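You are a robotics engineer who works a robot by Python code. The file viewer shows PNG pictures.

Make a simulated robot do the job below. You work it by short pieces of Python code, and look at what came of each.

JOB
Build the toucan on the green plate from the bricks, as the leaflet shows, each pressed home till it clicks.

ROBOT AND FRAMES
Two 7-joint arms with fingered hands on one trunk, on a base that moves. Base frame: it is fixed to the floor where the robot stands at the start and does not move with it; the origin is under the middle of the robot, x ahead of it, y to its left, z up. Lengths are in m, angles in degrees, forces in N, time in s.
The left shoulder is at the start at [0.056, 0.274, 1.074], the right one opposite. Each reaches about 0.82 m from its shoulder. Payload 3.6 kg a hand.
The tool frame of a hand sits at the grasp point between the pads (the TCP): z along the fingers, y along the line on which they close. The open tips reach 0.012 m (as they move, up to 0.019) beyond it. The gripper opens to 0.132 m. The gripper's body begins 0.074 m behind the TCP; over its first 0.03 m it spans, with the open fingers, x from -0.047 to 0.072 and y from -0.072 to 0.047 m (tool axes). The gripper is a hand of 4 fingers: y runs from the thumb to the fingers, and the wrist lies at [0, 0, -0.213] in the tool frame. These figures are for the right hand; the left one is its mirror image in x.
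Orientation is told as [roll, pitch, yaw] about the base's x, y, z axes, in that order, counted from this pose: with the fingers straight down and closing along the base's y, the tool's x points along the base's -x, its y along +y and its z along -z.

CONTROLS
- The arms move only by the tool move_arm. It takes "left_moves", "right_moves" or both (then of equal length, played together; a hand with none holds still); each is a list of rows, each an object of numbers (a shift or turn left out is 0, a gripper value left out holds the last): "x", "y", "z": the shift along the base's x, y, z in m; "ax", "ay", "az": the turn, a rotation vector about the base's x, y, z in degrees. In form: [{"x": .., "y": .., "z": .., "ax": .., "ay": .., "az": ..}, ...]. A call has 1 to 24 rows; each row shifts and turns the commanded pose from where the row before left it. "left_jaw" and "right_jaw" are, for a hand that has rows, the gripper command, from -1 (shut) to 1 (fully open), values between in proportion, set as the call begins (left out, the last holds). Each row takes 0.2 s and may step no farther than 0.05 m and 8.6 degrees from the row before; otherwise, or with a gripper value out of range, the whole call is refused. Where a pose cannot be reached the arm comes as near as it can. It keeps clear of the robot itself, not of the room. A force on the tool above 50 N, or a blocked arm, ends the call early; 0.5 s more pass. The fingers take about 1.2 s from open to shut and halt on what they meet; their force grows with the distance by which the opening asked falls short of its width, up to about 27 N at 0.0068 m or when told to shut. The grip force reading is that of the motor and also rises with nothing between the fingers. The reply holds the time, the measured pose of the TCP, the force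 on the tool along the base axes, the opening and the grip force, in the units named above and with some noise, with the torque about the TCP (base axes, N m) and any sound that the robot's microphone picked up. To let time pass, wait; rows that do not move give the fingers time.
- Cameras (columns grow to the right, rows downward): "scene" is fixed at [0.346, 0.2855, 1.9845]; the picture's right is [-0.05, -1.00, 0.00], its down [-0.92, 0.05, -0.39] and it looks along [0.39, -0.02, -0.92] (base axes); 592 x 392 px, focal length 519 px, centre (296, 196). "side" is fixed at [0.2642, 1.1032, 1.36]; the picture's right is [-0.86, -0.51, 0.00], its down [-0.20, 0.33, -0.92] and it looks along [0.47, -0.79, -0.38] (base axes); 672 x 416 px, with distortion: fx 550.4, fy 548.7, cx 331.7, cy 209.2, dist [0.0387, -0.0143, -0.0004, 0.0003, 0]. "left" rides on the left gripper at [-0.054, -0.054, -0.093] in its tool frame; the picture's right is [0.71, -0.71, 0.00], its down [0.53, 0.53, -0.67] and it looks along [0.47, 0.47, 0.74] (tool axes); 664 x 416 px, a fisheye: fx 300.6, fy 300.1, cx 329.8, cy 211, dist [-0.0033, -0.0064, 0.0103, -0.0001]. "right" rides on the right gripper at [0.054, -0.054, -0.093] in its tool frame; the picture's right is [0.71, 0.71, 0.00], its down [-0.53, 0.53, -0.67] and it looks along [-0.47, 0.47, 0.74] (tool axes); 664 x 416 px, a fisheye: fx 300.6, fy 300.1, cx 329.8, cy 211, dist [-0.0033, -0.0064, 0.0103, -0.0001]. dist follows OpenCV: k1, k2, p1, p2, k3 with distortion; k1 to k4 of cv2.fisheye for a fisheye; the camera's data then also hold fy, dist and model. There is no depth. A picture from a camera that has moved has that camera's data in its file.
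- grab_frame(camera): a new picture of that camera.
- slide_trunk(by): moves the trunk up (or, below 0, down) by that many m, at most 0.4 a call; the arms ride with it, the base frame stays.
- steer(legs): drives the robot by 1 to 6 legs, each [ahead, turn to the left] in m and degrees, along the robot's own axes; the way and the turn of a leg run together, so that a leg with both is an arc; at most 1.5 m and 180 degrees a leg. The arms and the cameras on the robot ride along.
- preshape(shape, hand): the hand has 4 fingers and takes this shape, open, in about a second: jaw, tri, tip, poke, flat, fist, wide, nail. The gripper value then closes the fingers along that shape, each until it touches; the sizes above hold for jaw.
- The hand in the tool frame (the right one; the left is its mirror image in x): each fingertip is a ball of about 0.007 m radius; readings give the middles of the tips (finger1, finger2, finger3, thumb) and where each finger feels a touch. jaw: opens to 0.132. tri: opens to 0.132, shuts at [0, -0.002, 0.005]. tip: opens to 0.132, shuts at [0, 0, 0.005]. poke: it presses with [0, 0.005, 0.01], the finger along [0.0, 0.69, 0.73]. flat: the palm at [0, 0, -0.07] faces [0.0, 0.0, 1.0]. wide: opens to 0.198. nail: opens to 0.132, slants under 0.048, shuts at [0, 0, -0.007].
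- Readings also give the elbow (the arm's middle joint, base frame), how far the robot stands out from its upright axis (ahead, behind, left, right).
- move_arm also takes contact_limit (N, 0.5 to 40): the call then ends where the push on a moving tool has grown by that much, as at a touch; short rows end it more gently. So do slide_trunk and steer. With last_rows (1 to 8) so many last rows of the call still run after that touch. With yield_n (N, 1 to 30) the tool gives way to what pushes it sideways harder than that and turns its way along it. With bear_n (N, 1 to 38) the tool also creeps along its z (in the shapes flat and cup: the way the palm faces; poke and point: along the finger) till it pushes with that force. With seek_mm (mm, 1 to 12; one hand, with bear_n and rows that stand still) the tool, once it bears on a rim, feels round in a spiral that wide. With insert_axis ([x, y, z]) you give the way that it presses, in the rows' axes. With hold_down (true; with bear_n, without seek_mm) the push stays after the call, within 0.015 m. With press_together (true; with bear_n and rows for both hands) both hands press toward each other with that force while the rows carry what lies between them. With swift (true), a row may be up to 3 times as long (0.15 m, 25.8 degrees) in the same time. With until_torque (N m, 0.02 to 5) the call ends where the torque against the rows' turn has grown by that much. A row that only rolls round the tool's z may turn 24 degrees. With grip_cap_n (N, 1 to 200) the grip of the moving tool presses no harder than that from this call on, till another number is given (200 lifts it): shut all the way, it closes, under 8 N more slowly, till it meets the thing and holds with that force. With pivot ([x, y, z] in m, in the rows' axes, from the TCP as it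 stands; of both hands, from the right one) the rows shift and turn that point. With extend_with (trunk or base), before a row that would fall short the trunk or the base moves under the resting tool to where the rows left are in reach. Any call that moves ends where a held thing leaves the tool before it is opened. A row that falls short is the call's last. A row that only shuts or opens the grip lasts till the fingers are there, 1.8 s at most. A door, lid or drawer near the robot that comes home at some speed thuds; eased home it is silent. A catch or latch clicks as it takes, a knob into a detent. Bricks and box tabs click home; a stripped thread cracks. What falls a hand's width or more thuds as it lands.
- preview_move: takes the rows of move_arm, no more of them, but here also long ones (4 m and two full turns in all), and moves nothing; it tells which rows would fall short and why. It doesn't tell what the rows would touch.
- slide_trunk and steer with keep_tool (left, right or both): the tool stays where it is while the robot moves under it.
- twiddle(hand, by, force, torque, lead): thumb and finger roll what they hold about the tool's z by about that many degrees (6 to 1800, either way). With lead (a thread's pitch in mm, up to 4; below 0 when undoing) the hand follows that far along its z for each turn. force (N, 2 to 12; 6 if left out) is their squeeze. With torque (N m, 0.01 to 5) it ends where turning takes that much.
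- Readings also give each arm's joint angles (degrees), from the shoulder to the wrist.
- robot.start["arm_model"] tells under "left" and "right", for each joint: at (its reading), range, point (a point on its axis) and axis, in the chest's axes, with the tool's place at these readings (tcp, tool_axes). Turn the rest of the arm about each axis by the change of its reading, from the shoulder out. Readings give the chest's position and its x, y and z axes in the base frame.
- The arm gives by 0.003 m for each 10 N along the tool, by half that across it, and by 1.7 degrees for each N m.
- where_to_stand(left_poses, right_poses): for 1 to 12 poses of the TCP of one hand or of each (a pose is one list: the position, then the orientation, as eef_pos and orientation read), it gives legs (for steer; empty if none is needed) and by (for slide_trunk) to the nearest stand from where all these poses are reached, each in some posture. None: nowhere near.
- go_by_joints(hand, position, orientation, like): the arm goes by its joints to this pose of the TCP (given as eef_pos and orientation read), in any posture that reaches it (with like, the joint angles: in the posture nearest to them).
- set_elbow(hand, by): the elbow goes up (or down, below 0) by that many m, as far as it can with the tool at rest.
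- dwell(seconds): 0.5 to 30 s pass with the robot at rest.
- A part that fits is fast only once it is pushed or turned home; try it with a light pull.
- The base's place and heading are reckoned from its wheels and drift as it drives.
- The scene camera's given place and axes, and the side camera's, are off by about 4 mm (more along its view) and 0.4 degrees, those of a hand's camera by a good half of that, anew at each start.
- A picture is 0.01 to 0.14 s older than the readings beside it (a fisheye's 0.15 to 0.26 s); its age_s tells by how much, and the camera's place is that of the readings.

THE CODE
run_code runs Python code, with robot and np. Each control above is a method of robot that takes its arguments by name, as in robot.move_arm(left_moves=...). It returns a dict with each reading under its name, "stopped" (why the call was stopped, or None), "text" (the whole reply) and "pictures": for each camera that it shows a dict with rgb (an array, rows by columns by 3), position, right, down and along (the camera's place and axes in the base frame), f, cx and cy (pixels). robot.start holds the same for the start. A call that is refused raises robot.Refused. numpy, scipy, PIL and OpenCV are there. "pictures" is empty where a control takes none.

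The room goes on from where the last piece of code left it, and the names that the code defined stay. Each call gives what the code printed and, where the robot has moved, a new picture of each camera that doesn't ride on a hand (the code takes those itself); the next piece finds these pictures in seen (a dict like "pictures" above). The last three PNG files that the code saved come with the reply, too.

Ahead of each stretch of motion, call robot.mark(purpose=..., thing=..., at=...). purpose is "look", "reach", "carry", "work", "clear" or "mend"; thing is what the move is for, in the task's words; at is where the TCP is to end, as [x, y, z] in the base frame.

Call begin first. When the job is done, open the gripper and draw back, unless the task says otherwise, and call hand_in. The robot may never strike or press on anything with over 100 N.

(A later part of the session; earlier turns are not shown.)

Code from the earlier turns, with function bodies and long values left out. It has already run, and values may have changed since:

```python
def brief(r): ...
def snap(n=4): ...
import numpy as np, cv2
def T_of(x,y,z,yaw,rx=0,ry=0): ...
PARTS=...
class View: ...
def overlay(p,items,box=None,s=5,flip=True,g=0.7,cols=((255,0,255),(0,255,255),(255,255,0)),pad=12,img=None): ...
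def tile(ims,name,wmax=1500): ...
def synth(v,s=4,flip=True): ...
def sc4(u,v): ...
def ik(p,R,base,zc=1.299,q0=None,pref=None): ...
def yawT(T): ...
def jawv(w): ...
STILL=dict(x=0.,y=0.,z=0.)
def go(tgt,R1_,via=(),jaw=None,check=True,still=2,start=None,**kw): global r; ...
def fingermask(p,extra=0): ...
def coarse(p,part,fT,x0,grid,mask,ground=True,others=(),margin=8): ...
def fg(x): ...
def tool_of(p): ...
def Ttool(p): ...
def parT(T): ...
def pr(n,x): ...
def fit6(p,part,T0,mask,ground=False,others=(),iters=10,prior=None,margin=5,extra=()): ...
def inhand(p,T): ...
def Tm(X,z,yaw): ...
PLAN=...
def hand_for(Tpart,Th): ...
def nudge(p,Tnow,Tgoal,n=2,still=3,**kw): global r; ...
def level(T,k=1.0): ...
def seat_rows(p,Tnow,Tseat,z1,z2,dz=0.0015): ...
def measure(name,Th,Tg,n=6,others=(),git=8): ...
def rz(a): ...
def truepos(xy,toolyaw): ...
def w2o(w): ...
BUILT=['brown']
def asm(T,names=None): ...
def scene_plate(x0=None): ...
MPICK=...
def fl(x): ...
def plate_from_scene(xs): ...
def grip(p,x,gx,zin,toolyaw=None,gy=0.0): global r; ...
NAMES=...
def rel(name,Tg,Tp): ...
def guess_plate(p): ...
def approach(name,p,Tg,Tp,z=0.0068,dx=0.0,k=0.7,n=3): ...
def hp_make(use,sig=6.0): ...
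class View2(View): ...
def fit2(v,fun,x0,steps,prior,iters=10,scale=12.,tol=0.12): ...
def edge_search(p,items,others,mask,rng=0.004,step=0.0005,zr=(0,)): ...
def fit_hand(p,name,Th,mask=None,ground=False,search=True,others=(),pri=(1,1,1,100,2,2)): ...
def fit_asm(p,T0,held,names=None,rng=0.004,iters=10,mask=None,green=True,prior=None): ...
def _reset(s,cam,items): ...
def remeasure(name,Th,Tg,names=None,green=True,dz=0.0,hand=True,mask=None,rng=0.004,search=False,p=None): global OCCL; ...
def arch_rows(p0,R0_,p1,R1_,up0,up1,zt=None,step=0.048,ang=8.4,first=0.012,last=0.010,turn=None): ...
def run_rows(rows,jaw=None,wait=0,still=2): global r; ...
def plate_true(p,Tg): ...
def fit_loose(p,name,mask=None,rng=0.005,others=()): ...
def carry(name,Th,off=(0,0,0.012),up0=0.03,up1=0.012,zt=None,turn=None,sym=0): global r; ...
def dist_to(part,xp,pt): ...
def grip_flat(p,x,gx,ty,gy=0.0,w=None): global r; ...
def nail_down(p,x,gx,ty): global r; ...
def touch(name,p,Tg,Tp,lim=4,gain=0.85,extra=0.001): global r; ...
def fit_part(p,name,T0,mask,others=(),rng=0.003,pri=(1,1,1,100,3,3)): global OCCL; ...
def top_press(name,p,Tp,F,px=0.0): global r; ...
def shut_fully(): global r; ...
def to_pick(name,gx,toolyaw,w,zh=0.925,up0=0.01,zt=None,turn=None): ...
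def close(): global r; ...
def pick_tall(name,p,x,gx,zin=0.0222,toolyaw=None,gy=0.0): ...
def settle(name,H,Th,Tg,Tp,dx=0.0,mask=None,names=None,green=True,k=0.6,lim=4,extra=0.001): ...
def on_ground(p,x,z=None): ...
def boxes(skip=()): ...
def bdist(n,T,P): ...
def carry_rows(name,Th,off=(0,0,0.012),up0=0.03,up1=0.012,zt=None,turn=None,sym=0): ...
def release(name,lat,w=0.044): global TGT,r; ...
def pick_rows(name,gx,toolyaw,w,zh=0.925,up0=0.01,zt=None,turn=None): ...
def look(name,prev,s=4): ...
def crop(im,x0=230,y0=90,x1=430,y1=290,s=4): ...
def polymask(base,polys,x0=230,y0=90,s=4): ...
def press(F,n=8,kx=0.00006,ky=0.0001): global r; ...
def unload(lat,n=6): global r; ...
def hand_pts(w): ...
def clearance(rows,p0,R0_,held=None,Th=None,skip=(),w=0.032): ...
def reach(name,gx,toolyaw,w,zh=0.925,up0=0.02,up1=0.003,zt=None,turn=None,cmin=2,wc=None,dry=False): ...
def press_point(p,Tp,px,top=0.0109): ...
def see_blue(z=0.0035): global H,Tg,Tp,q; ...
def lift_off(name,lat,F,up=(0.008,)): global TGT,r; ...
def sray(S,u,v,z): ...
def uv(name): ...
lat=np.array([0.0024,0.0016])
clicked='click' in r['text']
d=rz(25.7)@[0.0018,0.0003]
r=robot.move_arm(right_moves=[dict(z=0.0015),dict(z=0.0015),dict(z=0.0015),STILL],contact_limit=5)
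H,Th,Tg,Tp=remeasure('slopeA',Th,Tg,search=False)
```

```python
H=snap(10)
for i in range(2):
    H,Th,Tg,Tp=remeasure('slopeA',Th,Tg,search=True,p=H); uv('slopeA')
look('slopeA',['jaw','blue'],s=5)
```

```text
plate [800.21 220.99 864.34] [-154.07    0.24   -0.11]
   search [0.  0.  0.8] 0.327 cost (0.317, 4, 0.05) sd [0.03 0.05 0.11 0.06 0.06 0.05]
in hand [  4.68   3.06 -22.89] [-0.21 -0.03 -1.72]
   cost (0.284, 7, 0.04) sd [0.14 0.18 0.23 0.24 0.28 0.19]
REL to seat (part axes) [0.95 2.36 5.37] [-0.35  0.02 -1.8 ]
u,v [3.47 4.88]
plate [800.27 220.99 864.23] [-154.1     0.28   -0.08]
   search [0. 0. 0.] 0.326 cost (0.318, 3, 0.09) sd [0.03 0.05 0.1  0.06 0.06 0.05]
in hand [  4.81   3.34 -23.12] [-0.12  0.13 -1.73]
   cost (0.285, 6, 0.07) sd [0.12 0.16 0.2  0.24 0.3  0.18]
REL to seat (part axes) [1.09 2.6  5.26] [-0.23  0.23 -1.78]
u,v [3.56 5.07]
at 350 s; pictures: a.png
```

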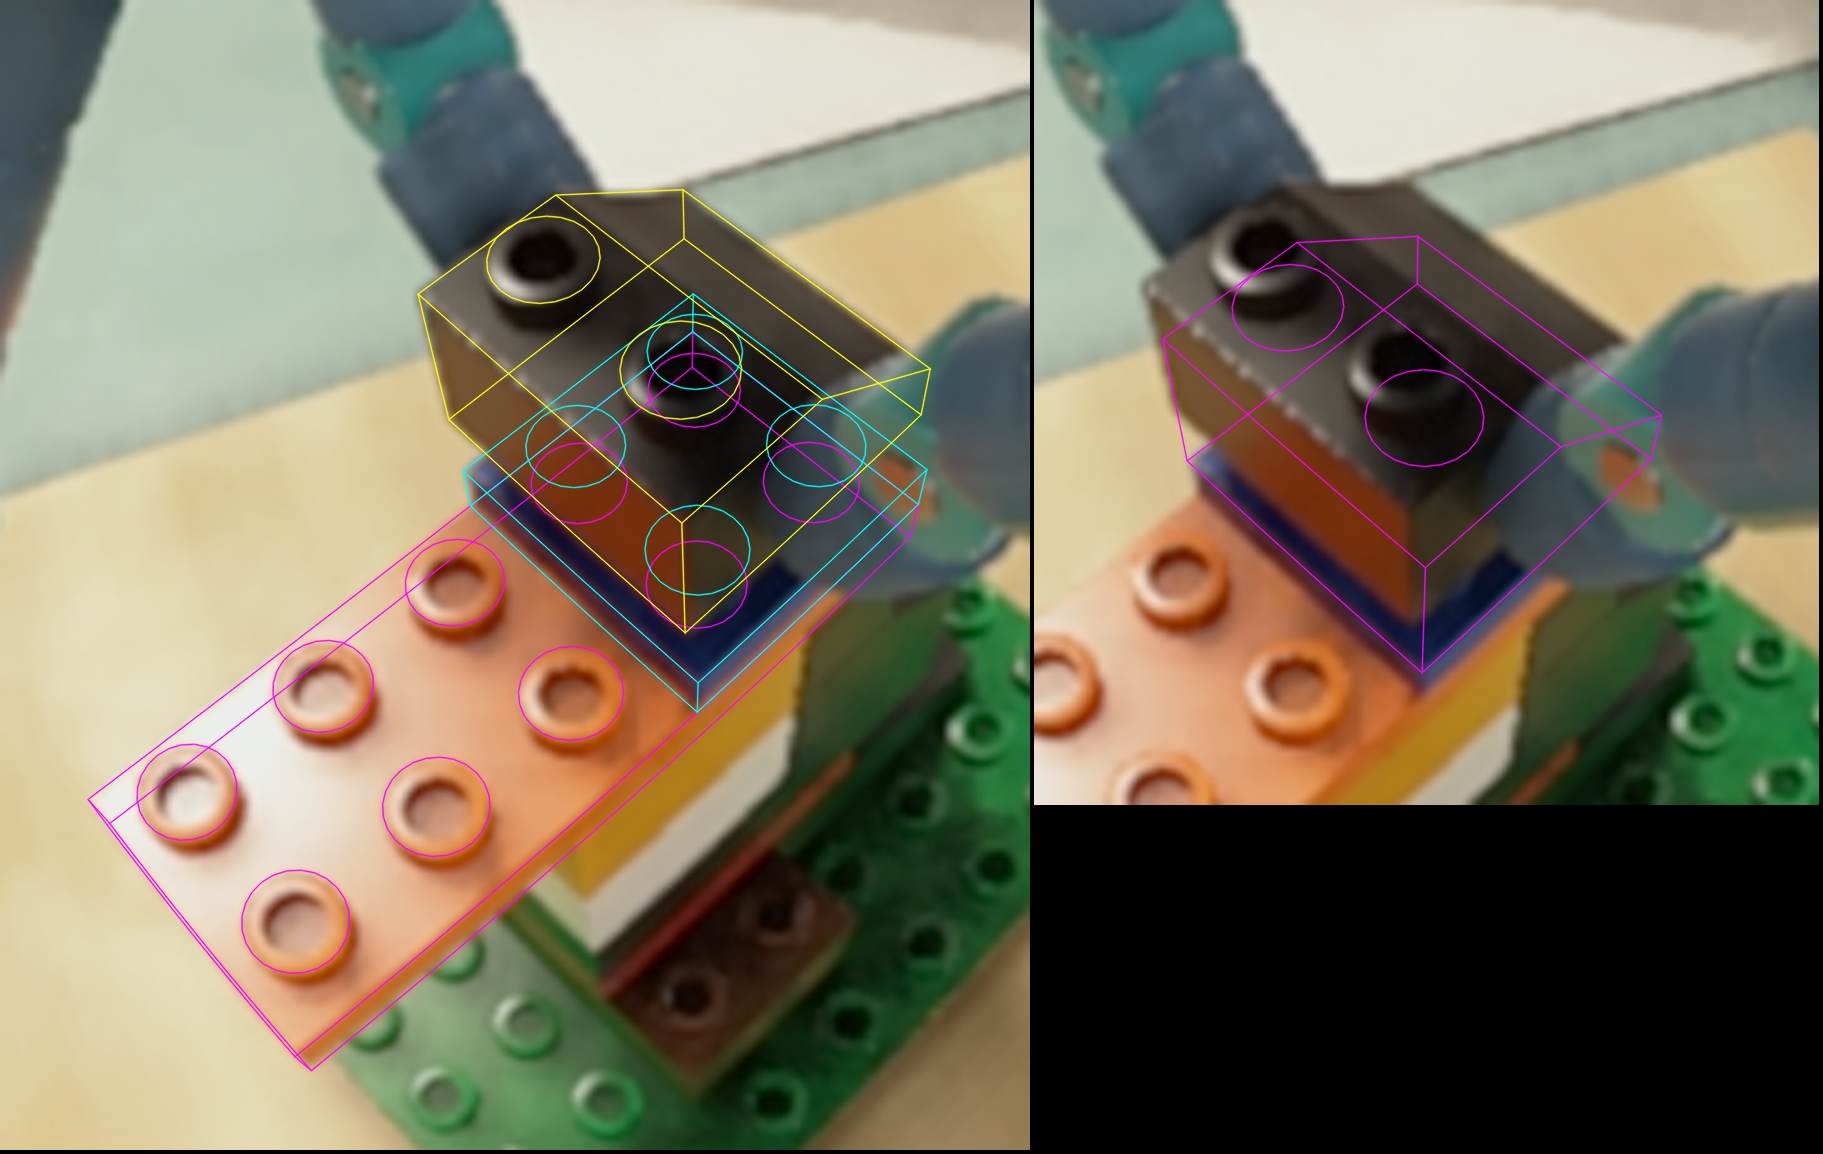

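```python
d=rz(25.9)@[0.0,-0.0014]
robot.mark(purpose='work',thing=NAMES['slopeA'],at=[0.7964,0.2157,0.988])
r=robot.move_arm(right_moves=[dict(x=d[0],y=d[1],z=-0.001,az=0.2),STILL]+[dict(z=-0.0012)]*7,contact_limit=3); brief(r)
H=snap(10)
for i in range(2):
    H,Th,Tg,Tp=remeasure('slopeA',Th,Tg,search=(i==0),p=H); uv('slopeA')
look('slopeA',['jaw','blue'],s=5)
```

```text
time 351.7 | eef_pos [0.7963, 0.2162, 0.9914] | orientation [0.0, -0.1, 25.9] | ft_force [0.7, 0.2, 2.1] | moment [0.02, 0.02, -0.03] | width 0.0263 | grasp_force 26.8 | joint angles [45.2, 56.2, -38.1, 74.9, 68.8, -92.0, -41.3] | elbow [0.6939, -0.0567, 1.2057]
   >> right_touch: [-, [0.0002, 0.0186, 0.0051], -, [-0.0001, -0.0138, 0.0051]]
   >> right joints allow a turn about the tool's z of: [230.0, -130.0]
   >> stopped in row 8 (right hand): the force on the tool changed by as much as was asked; the commanded pose now lies on the row's line, as far along as the tool got
plate [798.54 219.78 865.05] [-153.99    0.28   -0.11]
   search [-1.5 -1.   0.8] 0.323 cost (0.331, 5, 0.01) sd [0.03 0.05 0.1  0.05 0.05 0.05]
in hand [  4.77   3.8  -23.35] [ 0.04  0.75 -0.09]
   cost (0.295, 10, 0.04) sd [0.14 0.18 0.24 0.29 0.31 0.23]
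REL to seat (part axes) [1.3  0.95 1.46] [-0.06  0.93 -0.25]
u,v [1.99 1.63]
plate [798.55 219.77 865.06] [-153.99    0.28   -0.1 ]
   search [0. 0. 0.] 0.326 cost (0.33, 1, 0.03) sd [0.03 0.05 0.1  0.05 0.05 0.05]
in hand [  4.64   3.63 -23.12] [0.09 0.71 0.  ]
   cost (0.294, 5, 0.08) sd [0.15 0.21 0.26 0.31 0.31 0.23]
REL to seat (part axes) [1.18 0.77 1.68] [-0.01  0.9  -0.15]
u,v [1.96 1.56]
at 352 s; pictures: scene, side, a.png
```

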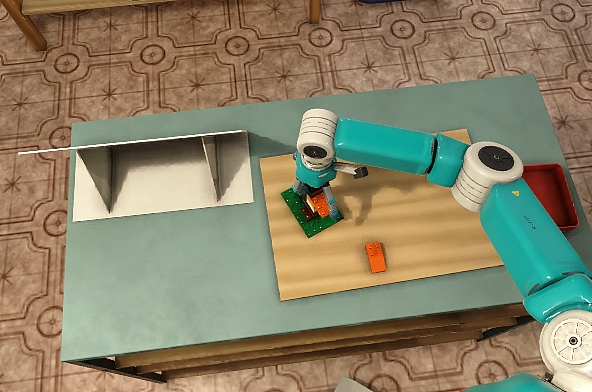

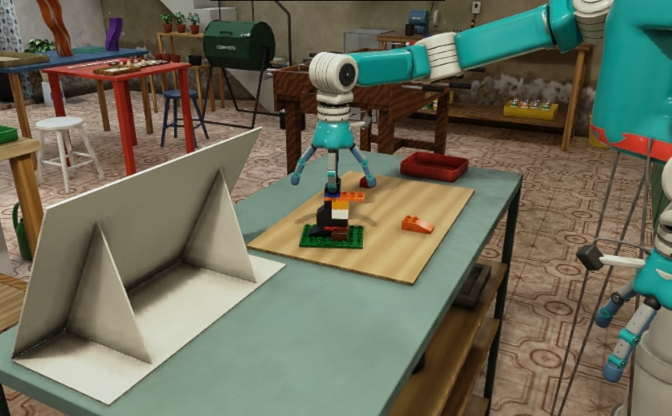

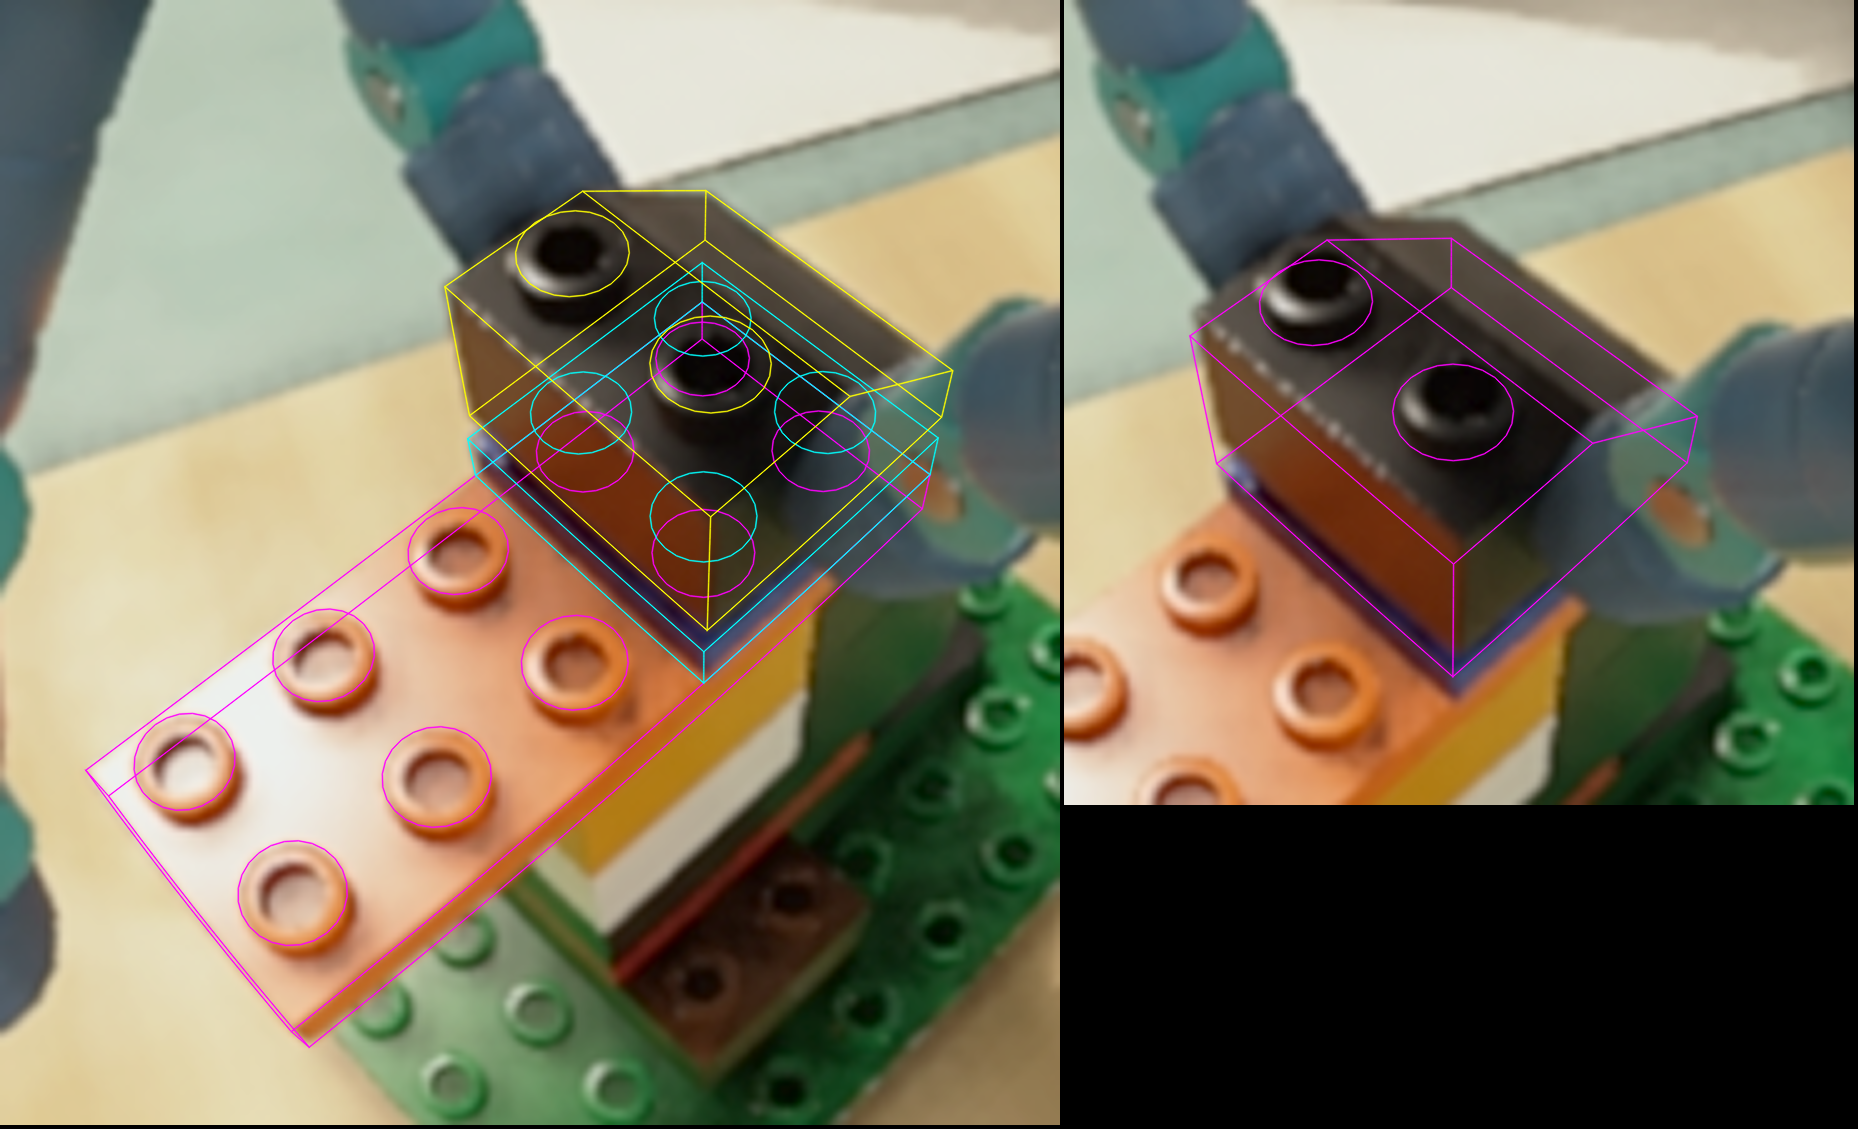

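```python
clicked,lat=press(27,n=7,kx=0.00008,ky=0.00009)
H,Th,Tg,Tp=remeasure('slopeA',Th,Tg,dz=0.002,search=True)
print(clicked); uv('slopeA'); look('slopeA',['jaw','blue'],s=5)
```

```text
time 353.3 | eef_pos [0.7964, 0.2149, 0.9891] | orientation [0.3, -1.0, 25.9] | ft_force [3.7, 0.4, 26.9] | moment [-0.01, 0.03, 0.0] | width 0.0286 | grasp_force 26.7 | joint angles [44.6, 56.1, -38.0, 75.0, 68.2, -90.9, -41.4] | elbow [0.6931, -0.0563, 1.2056]
   >> right_mean force: [3.35, 0.04, 25.45]
   >> right_touch: [-, [-0.0006, 0.0179, 0.0042], -, [0.0001, -0.0137, 0.0038]]
   >> right joints allow a turn about the tool's z of: [280.0, -130.0]
[[0.0757, 0.0007, 0.0045], [0.0004, 0.0213, 0.0035], [-0.0745, -0.0006, 0.0038], [0.0002, -0.0168, 0.004]]
plate [799.48 219.86 863.3 ] [-154.28    0.3    -0.06]
   search [ 0.5  0.  -0.8] 0.33 cost (0.343, 5, 0.03) sd [0.03 0.05 0.09 0.05 0.05 0.05]
in hand [  4.29   3.2  -20.18] [0.29 0.23 1.3 ]
   cost (0.249, 8, 0.04) sd [0.14 0.18 0.22 0.33 0.34 0.25]
REL to seat (part axes) [0.53 0.49 2.26] [0.4  0.8  0.33]
False
u,v [1.59 1.55]
at 353 s; pictures: scene, side, a.png
```

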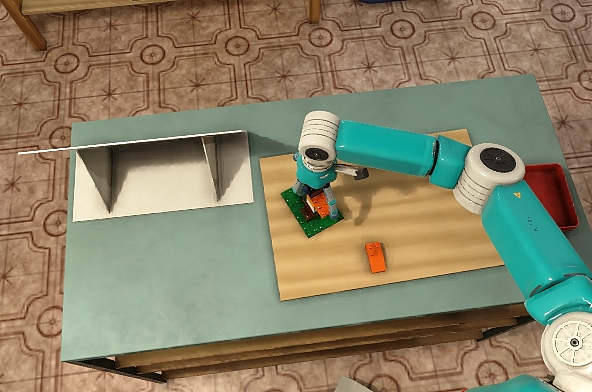

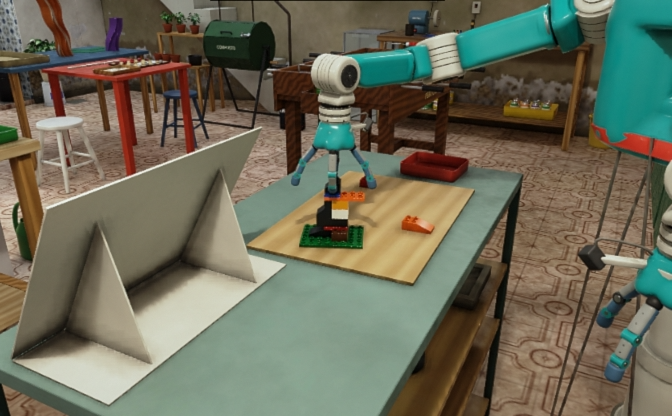

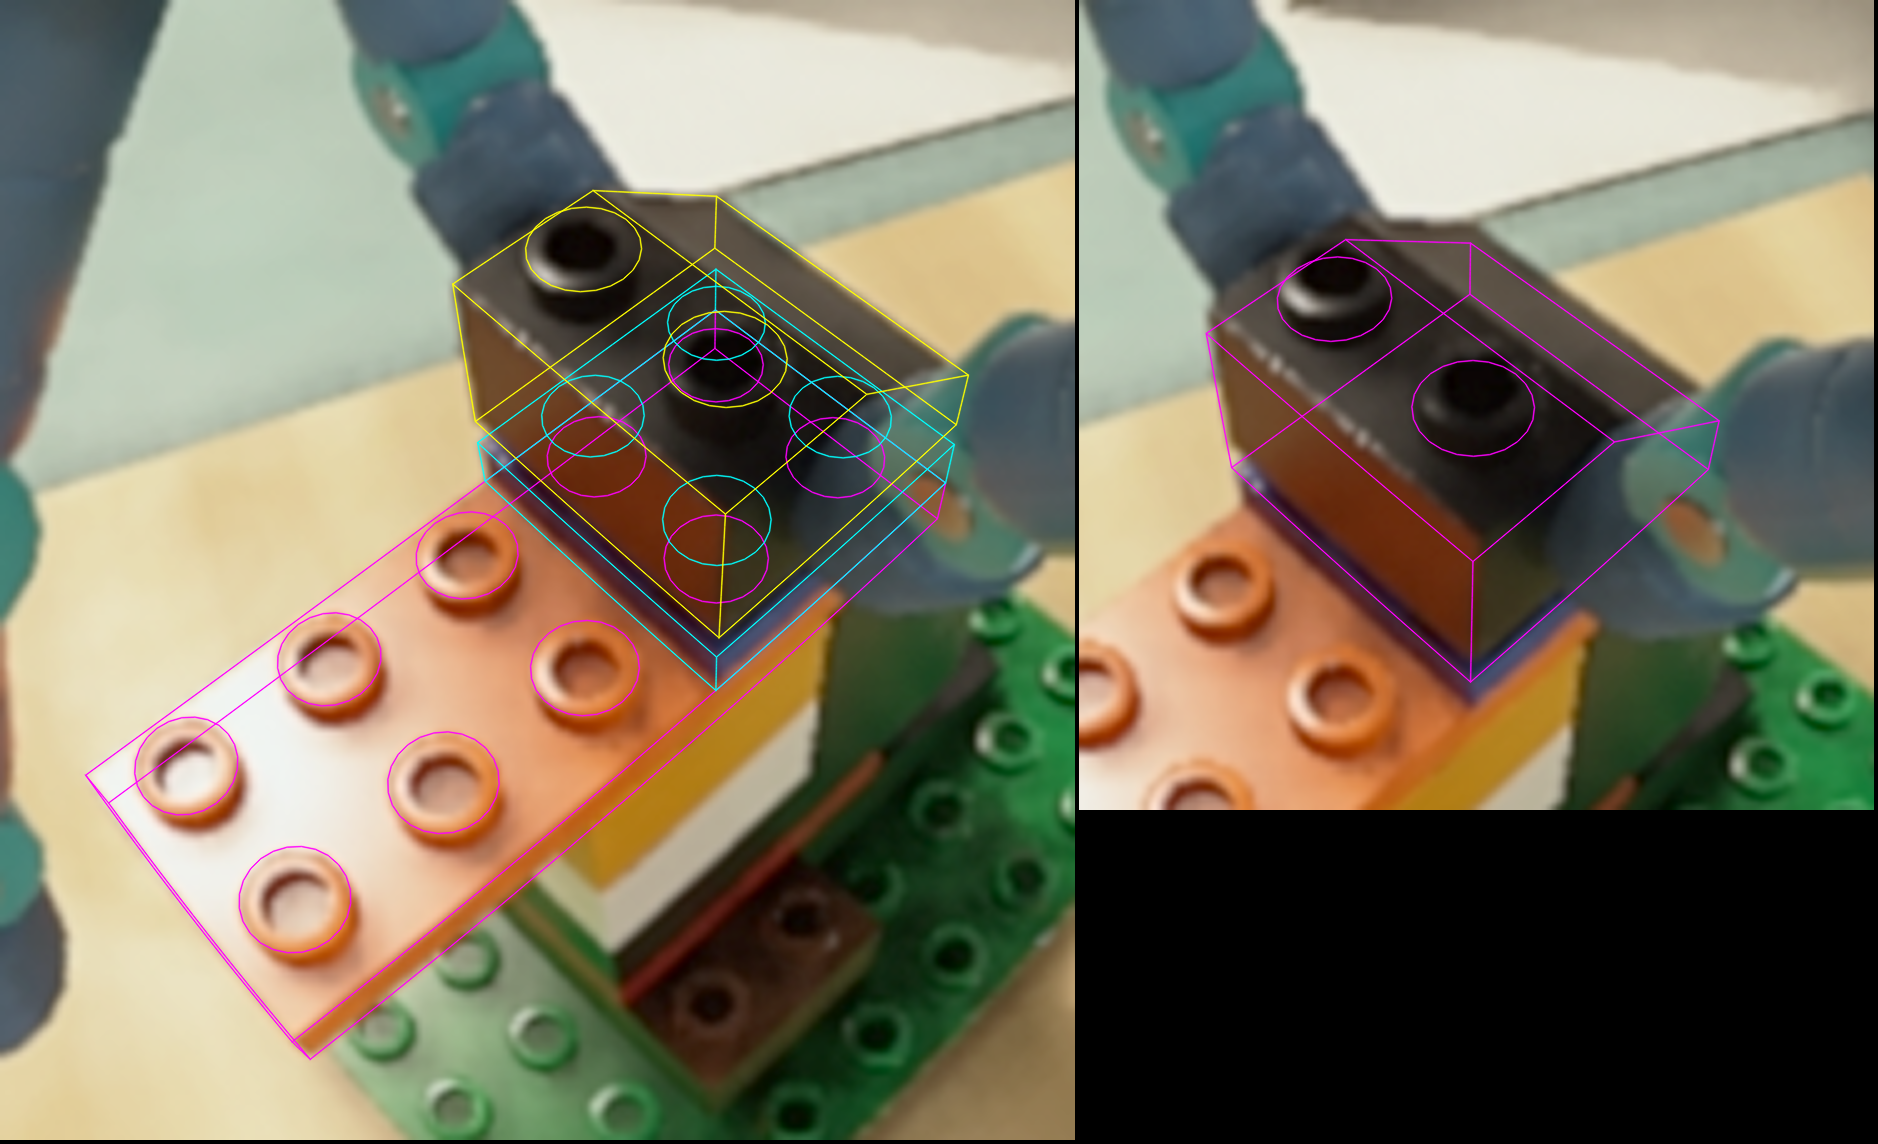

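```python
r=robot.move_arm(right_moves=[dict(y=-0.0003)]*2+[STILL]*3,bear_n=33); brief(r); print(r['right_fingertips'])
clicked='click' in r['text']; lat=lat+[0,0.0006]
H,Th,Tg,Tp=remeasure('slopeA',Th,Tg,dz=0.002,search=True)
print(clicked); uv('slopeA'); look('slopeA',['jaw','blue'],s=5)
```

```text
time 354.6 | eef_pos [0.796, 0.2163, 0.9875] | orientation [0.4, -1.0, 25.8] | ft_force [2.9, -0.9, 32.5] | moment [0.03, 0.05, 0.01] | width 0.0295 | grasp_force 27.2 | joint angles [44.5, 56.0, -38.0, 74.8, 68.0, -90.5, -41.5] | elbow [0.6912, -0.0614, 1.2036]
   >> right_mean force: [2.65, -0.58, 31.29]
   >> right_touch: [-, [0.0004, 0.0174, 0.0025], -, [-0.0004, -0.0134, 0.004]]
   >> right joints allow a turn about the tool's z of: [280.0, -130.0]
[[0.0757, 0.0007, 0.0045], [-0.0004, 0.0212, 0.0027], [-0.0745, -0.0006, 0.0038], [0.0002, -0.0168, 0.004]]
plate [798.78 219.7  863.44] [-154.2     0.37    0.01]
   search [-1.  0.  0.] 0.33 cost (0.34, 4, 0.08) sd [0.03 0.06 0.1  0.05 0.05 0.05]
in hand [  4.62   3.51 -19.31] [0.62 0.02 1.55]
   cost (0.245, 10, 0.11) sd [0.14 0.21 0.24 0.34 0.37 0.24]
REL to seat (part axes) [0.85 0.89 1.83] [0.74 0.76 0.43]
False
u,v [1.71 1.75]
at 355 s; pictures: scene, side, a.png
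```

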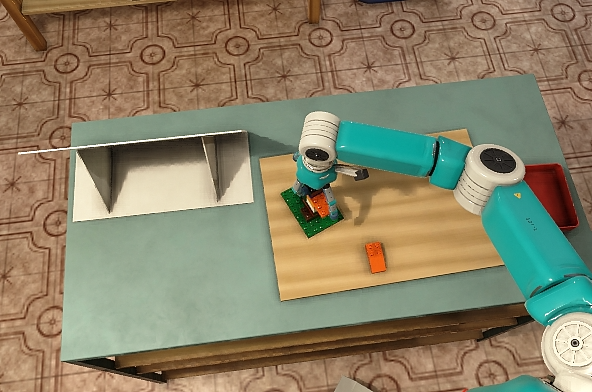

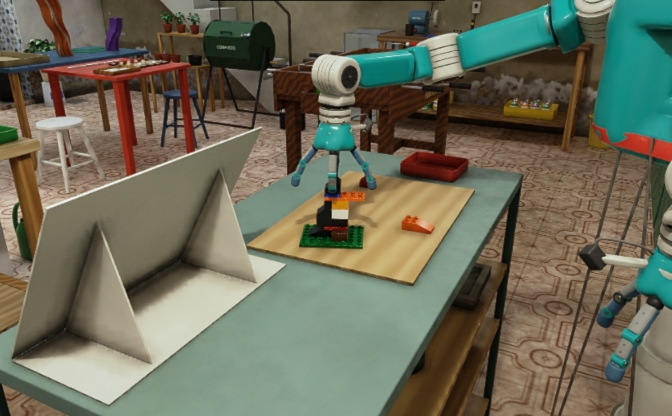

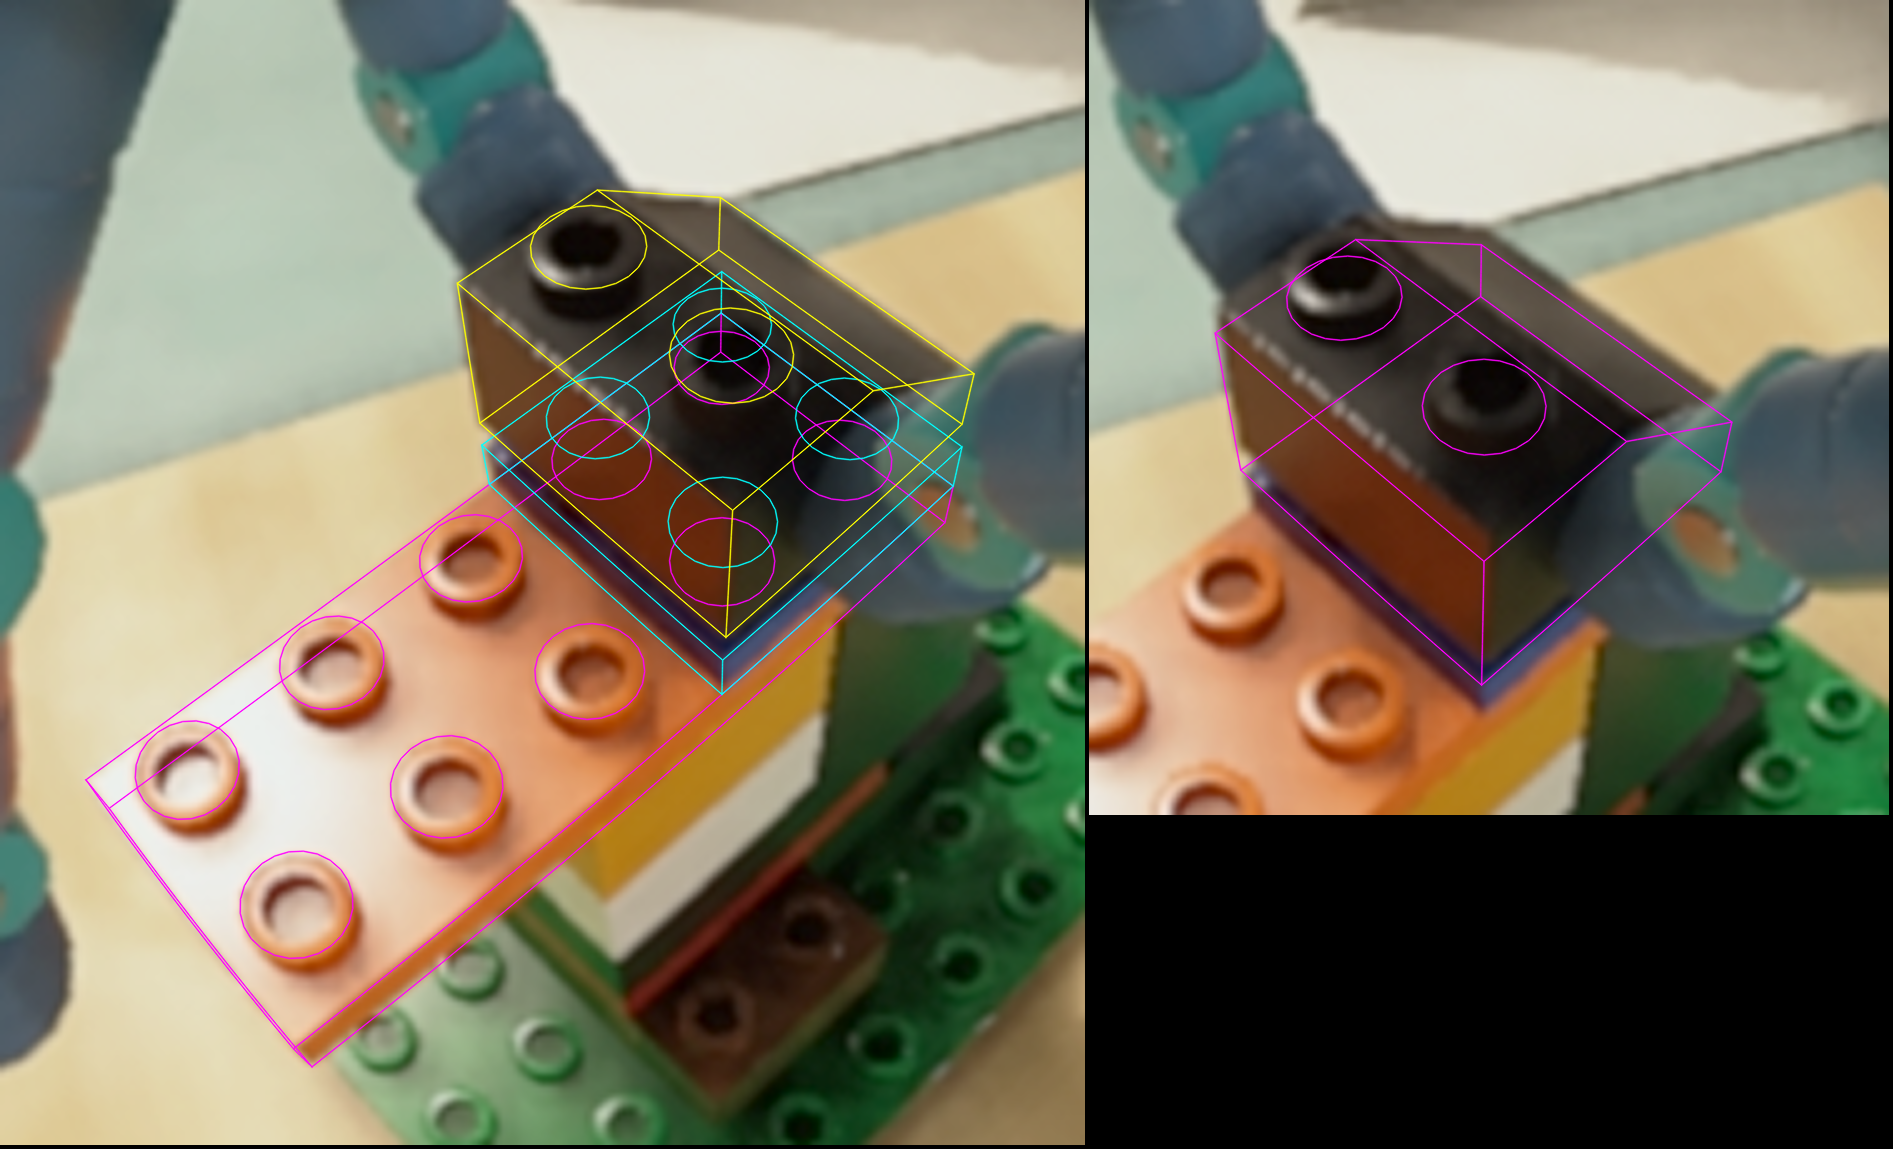

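```python
robot.mark(purpose='mend',thing=NAMES['slopeA'],at=[0.7935,0.2148,1.009])
unload(lat)
if abs(r['right_ft_force'][2])<5:
    d=rz(25.9)@[-0.0025,0.0015]
    r=robot.move_arm(right_moves=[STILL,STILL,STILL,dict(z=0.006),dict(z=0.010),dict(z=0.006,x=d[0]*0.5,y=d[1]*0.5),dict(z=0.003,x=d[0]*0.5,y=d[1]*0.5),STILL],right_jaw=jawv(0.044)); brief(r)
    H=snap(12)
    Tg,vg=fit_asm(H,Tg,[(PARTS['slopeA'],Tp)],mask=MPICK)
    Tp=fit_part(H,'slopeA',Tg@PLAN['slopeA']@T_of(0.0005,0,0.0025,0),MPICK,others=asm(Tg)[1:])[0]; rel('slopeA',Tg,Tp); uv('slopeA')
    Th=inhand(H,Tp); pr('in hand',parT(Th))
    look('slopeA',['jaw','blue'],s=5)
    im=cv2.resize(H['rgb'][50:220,260:440][::-1,::-1],None,fx=6,fy=6,interpolation=cv2.INTER_CUBIC)
    tile([(255*(im/255.)**0.6).astype(np.uint8)],'b.png',1900)
```

```text
time 356.1 | eef_pos [0.7974, 0.2158, 0.985] | orientation [-0.1, -0.1, 25.9] | ft_force [-1.9, -0.2, 0.9] | moment [0.04, 0.0, 0.04] | width 0.029 | grasp_force 27.4 | joint angles [44.9, 55.7, -38.3, 74.2, 68.3, -91.4, -41.7] | elbow [0.6957, -0.0564, 1.2039]
   >> right_mean force: [-0.45, -0.22, 1.86]
   >> right_touch: [-, [-0.0005, 0.0169, 0.004], -, [-0.0001, -0.0137, 0.004]]
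   >> right joints allow a turn about the tool's z of: [240.0, -130.0]
   >> heard: click
time 358.9 | eef_pos [0.7948, 0.216, 1.0098] | orientation [-0.1, -0.2, 25.9] | ft_force [0.3, 0.2, 0.0] | moment [0.04, -0.04, -0.01] | width 0.0436 | grasp_force 0.1 | joint angles [46.1, 57.1, -37.3, 76.7, 69.6, -94.3, -40.2] | elbow [0.6972, -0.0557, 1.2138]
   >> right joints allow a turn about the tool's z of: [230.0, -130.0]
plate [800.18 219.25 863.66] [-153.7     0.18   -0.09]
   search [ 1.5 -0.5  0. ] 0.307 cost (0.292, 8, 0.02) sd [0.04 0.06 0.13 0.07 0.07 0.07]
slopeA cost (0.376, 10, 0.4)
REL to seat (part axes) [-1.97 -2.28  2.67] [-1.02 -1.72  1.75]
u,v [-0.71 -1.02]
in hand [  3.53  -2.85 -40.38] [-0.66 -1.76  1.89]
at 359 s; pictures: scene, side, a.png, b.png
```

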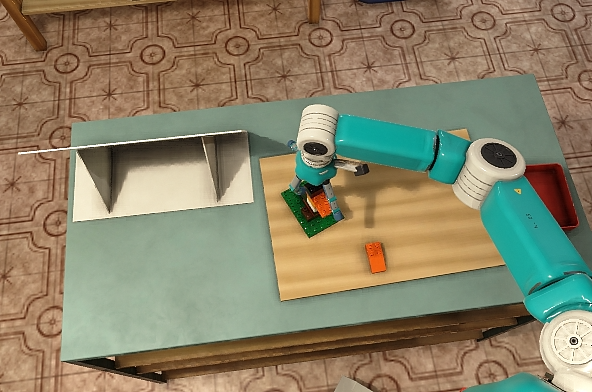

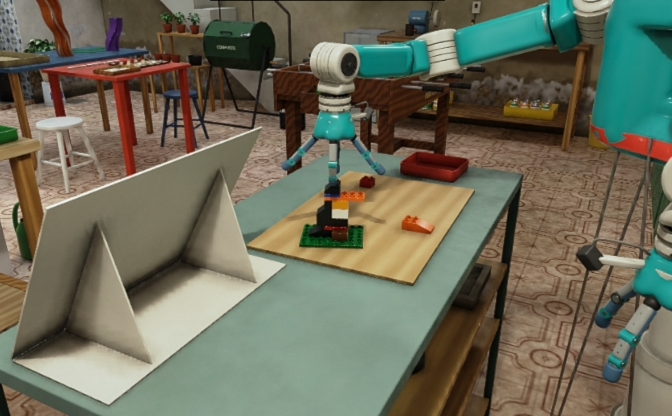

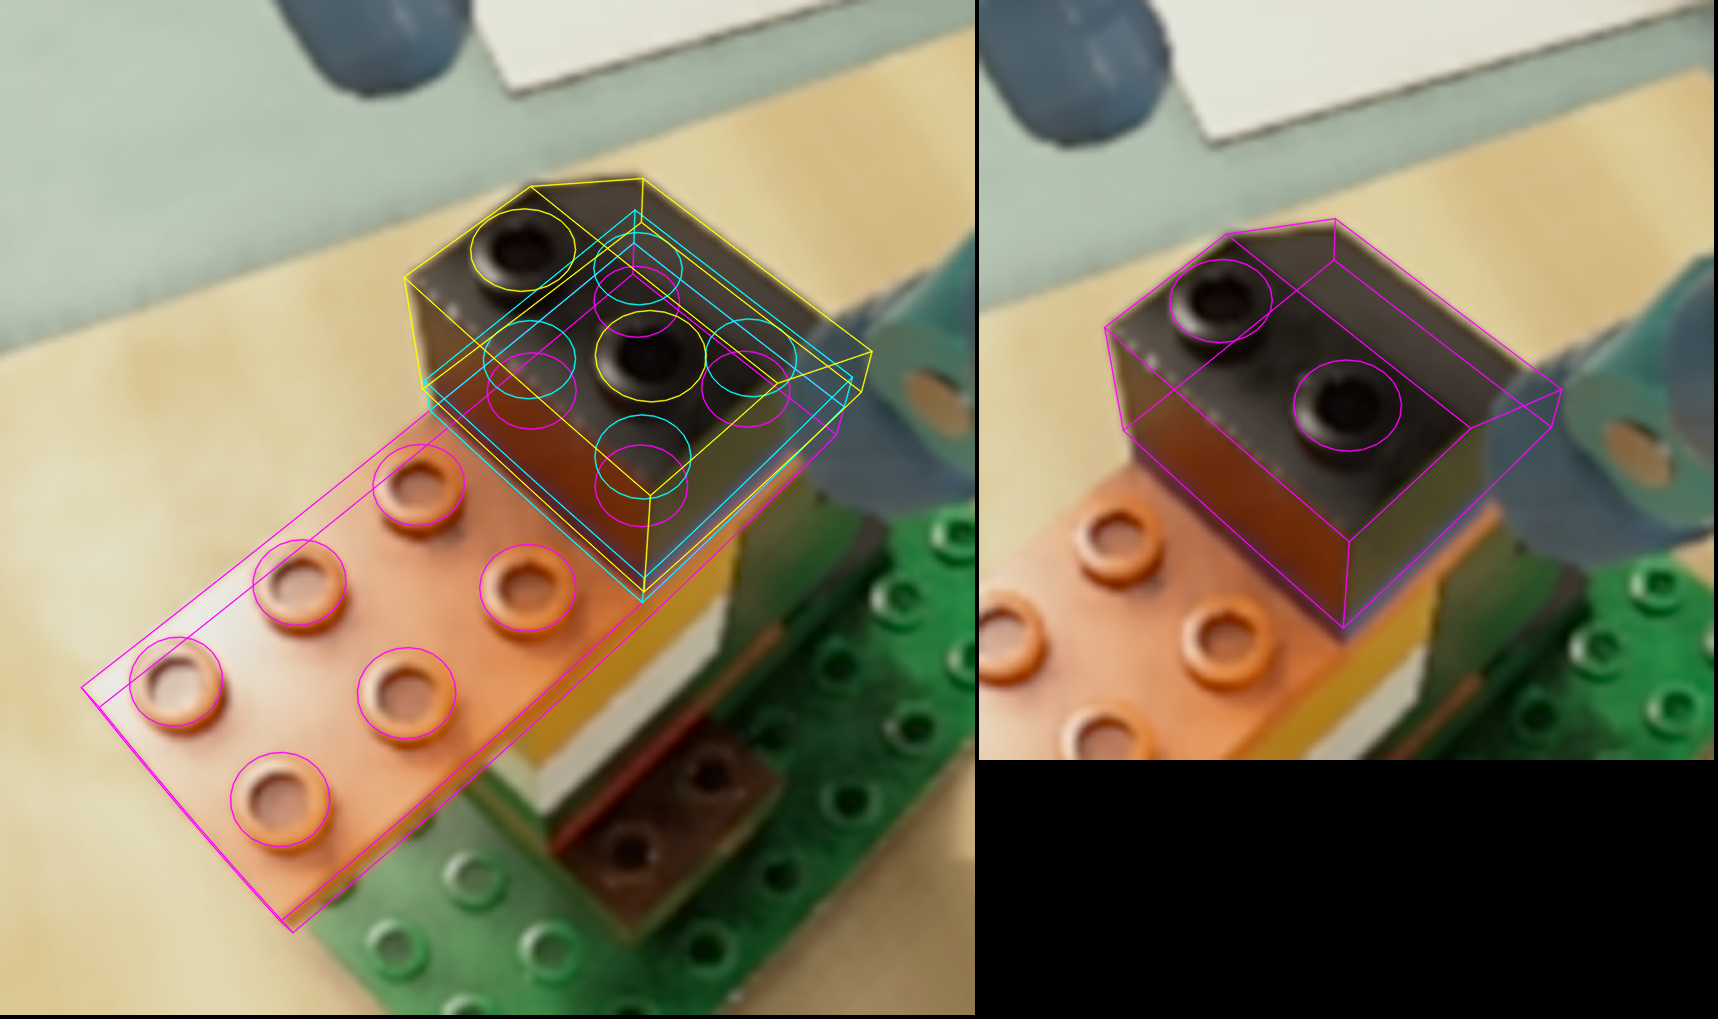

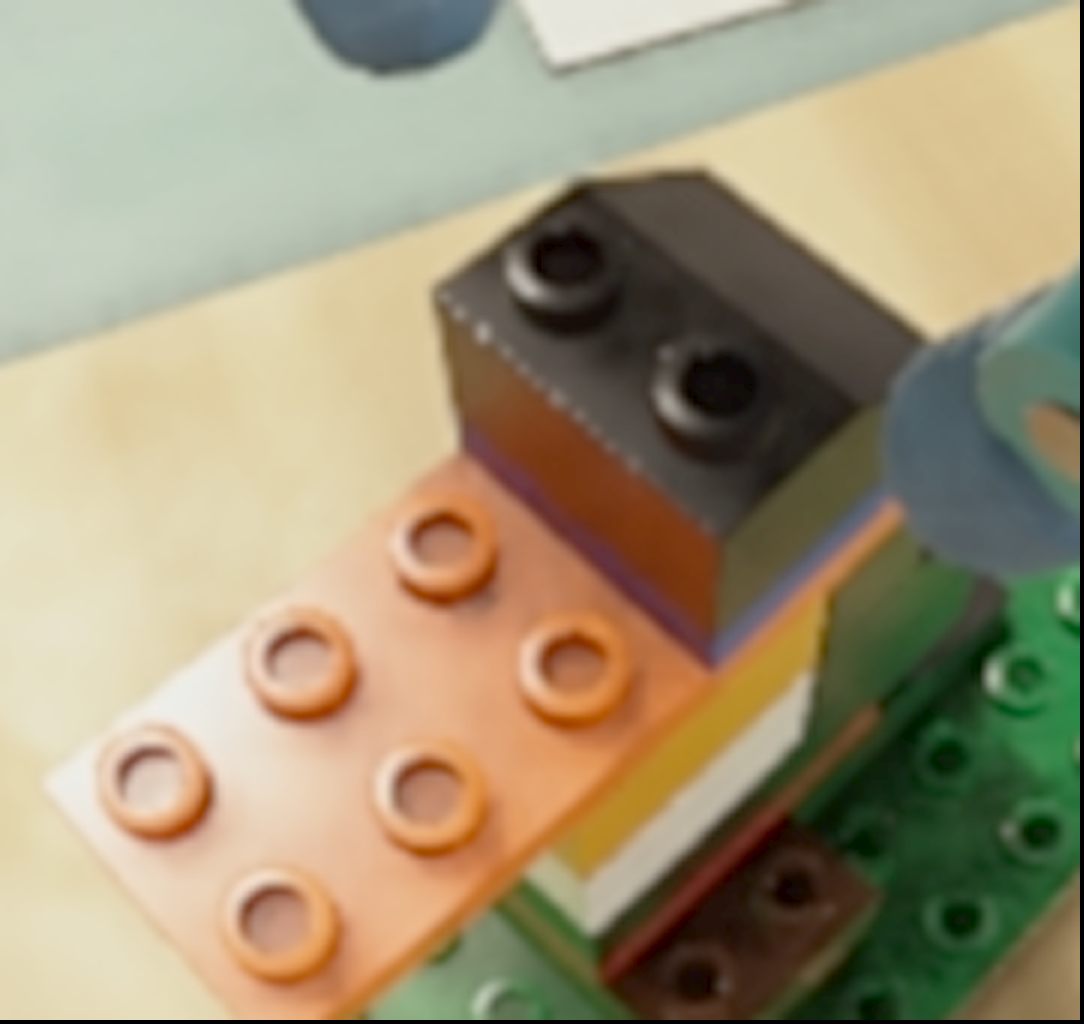

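```python
Tp=fit_part(H,'slopeA',Tg@PLAN['slopeA'],MPICK,others=asm(Tg)[1:],pri=(1,1,0.0003,1,0.5,0.5))[0]; rel('slopeA',Tg,Tp); uv('slopeA')
TGT=plate_true(H,Tg); BUILT.append('slopeA'); print(parT(TGT))
ok=reach('beak',-0.011,6,0.046,up0=0.006,up1=0.03,zt=1.025,cmin=2)
if ok:
    H=snap(6); x,v=fit_loose(H,'beak'); x=on_ground(H,x); pr('beak',x)
    tile([H['rgb'],synth(v,2),overlay(H,[(PARTS['beak'],T_of(*x))],s=4,pad=25)],'a.png',1900)
```

```text
slopeA cost (0.274, 4, 0.07)
REL to seat (part axes) [ 0.54  0.61 -1.63] [-0.28 -0.25  0.48]
u,v [-0.22 -0.16]
[   0.7982    0.2183    0.8638 -153.6991    0.        0.    ]
near: {('hand', 'slopeA'): (11.0, 0, 10)} of 7
9 rows
time 360.8 | eef_pos [0.6727, 0.0897, 0.9269] | orientation [0.1, -0.1, 6.3] | ft_force [-0.5, -0.9, -0.2] | moment [0.0, 0.0, 0.0] | width 0.0452 | grasp_force 0.1 | joint angles [13.7, 68.3, -31.5, 115.1, 63.7, -83.7, -1.8] | elbow [0.669, -0.1998, 1.1837]
   >> right_mean force: [0.35, -0.08, 0.34]
   >> right joints allow a turn about the tool's z of: [200.0, -180.0]
beak [664.35  90.86 862.92] [-173.18]
(0.366, 7, 0.07) 0.368 vs guess [-1.  2.] 0.8
beak [664.11  90.48 863.8 ] [-173.18]
at 361 s; pictures: scene, side, a.png
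```

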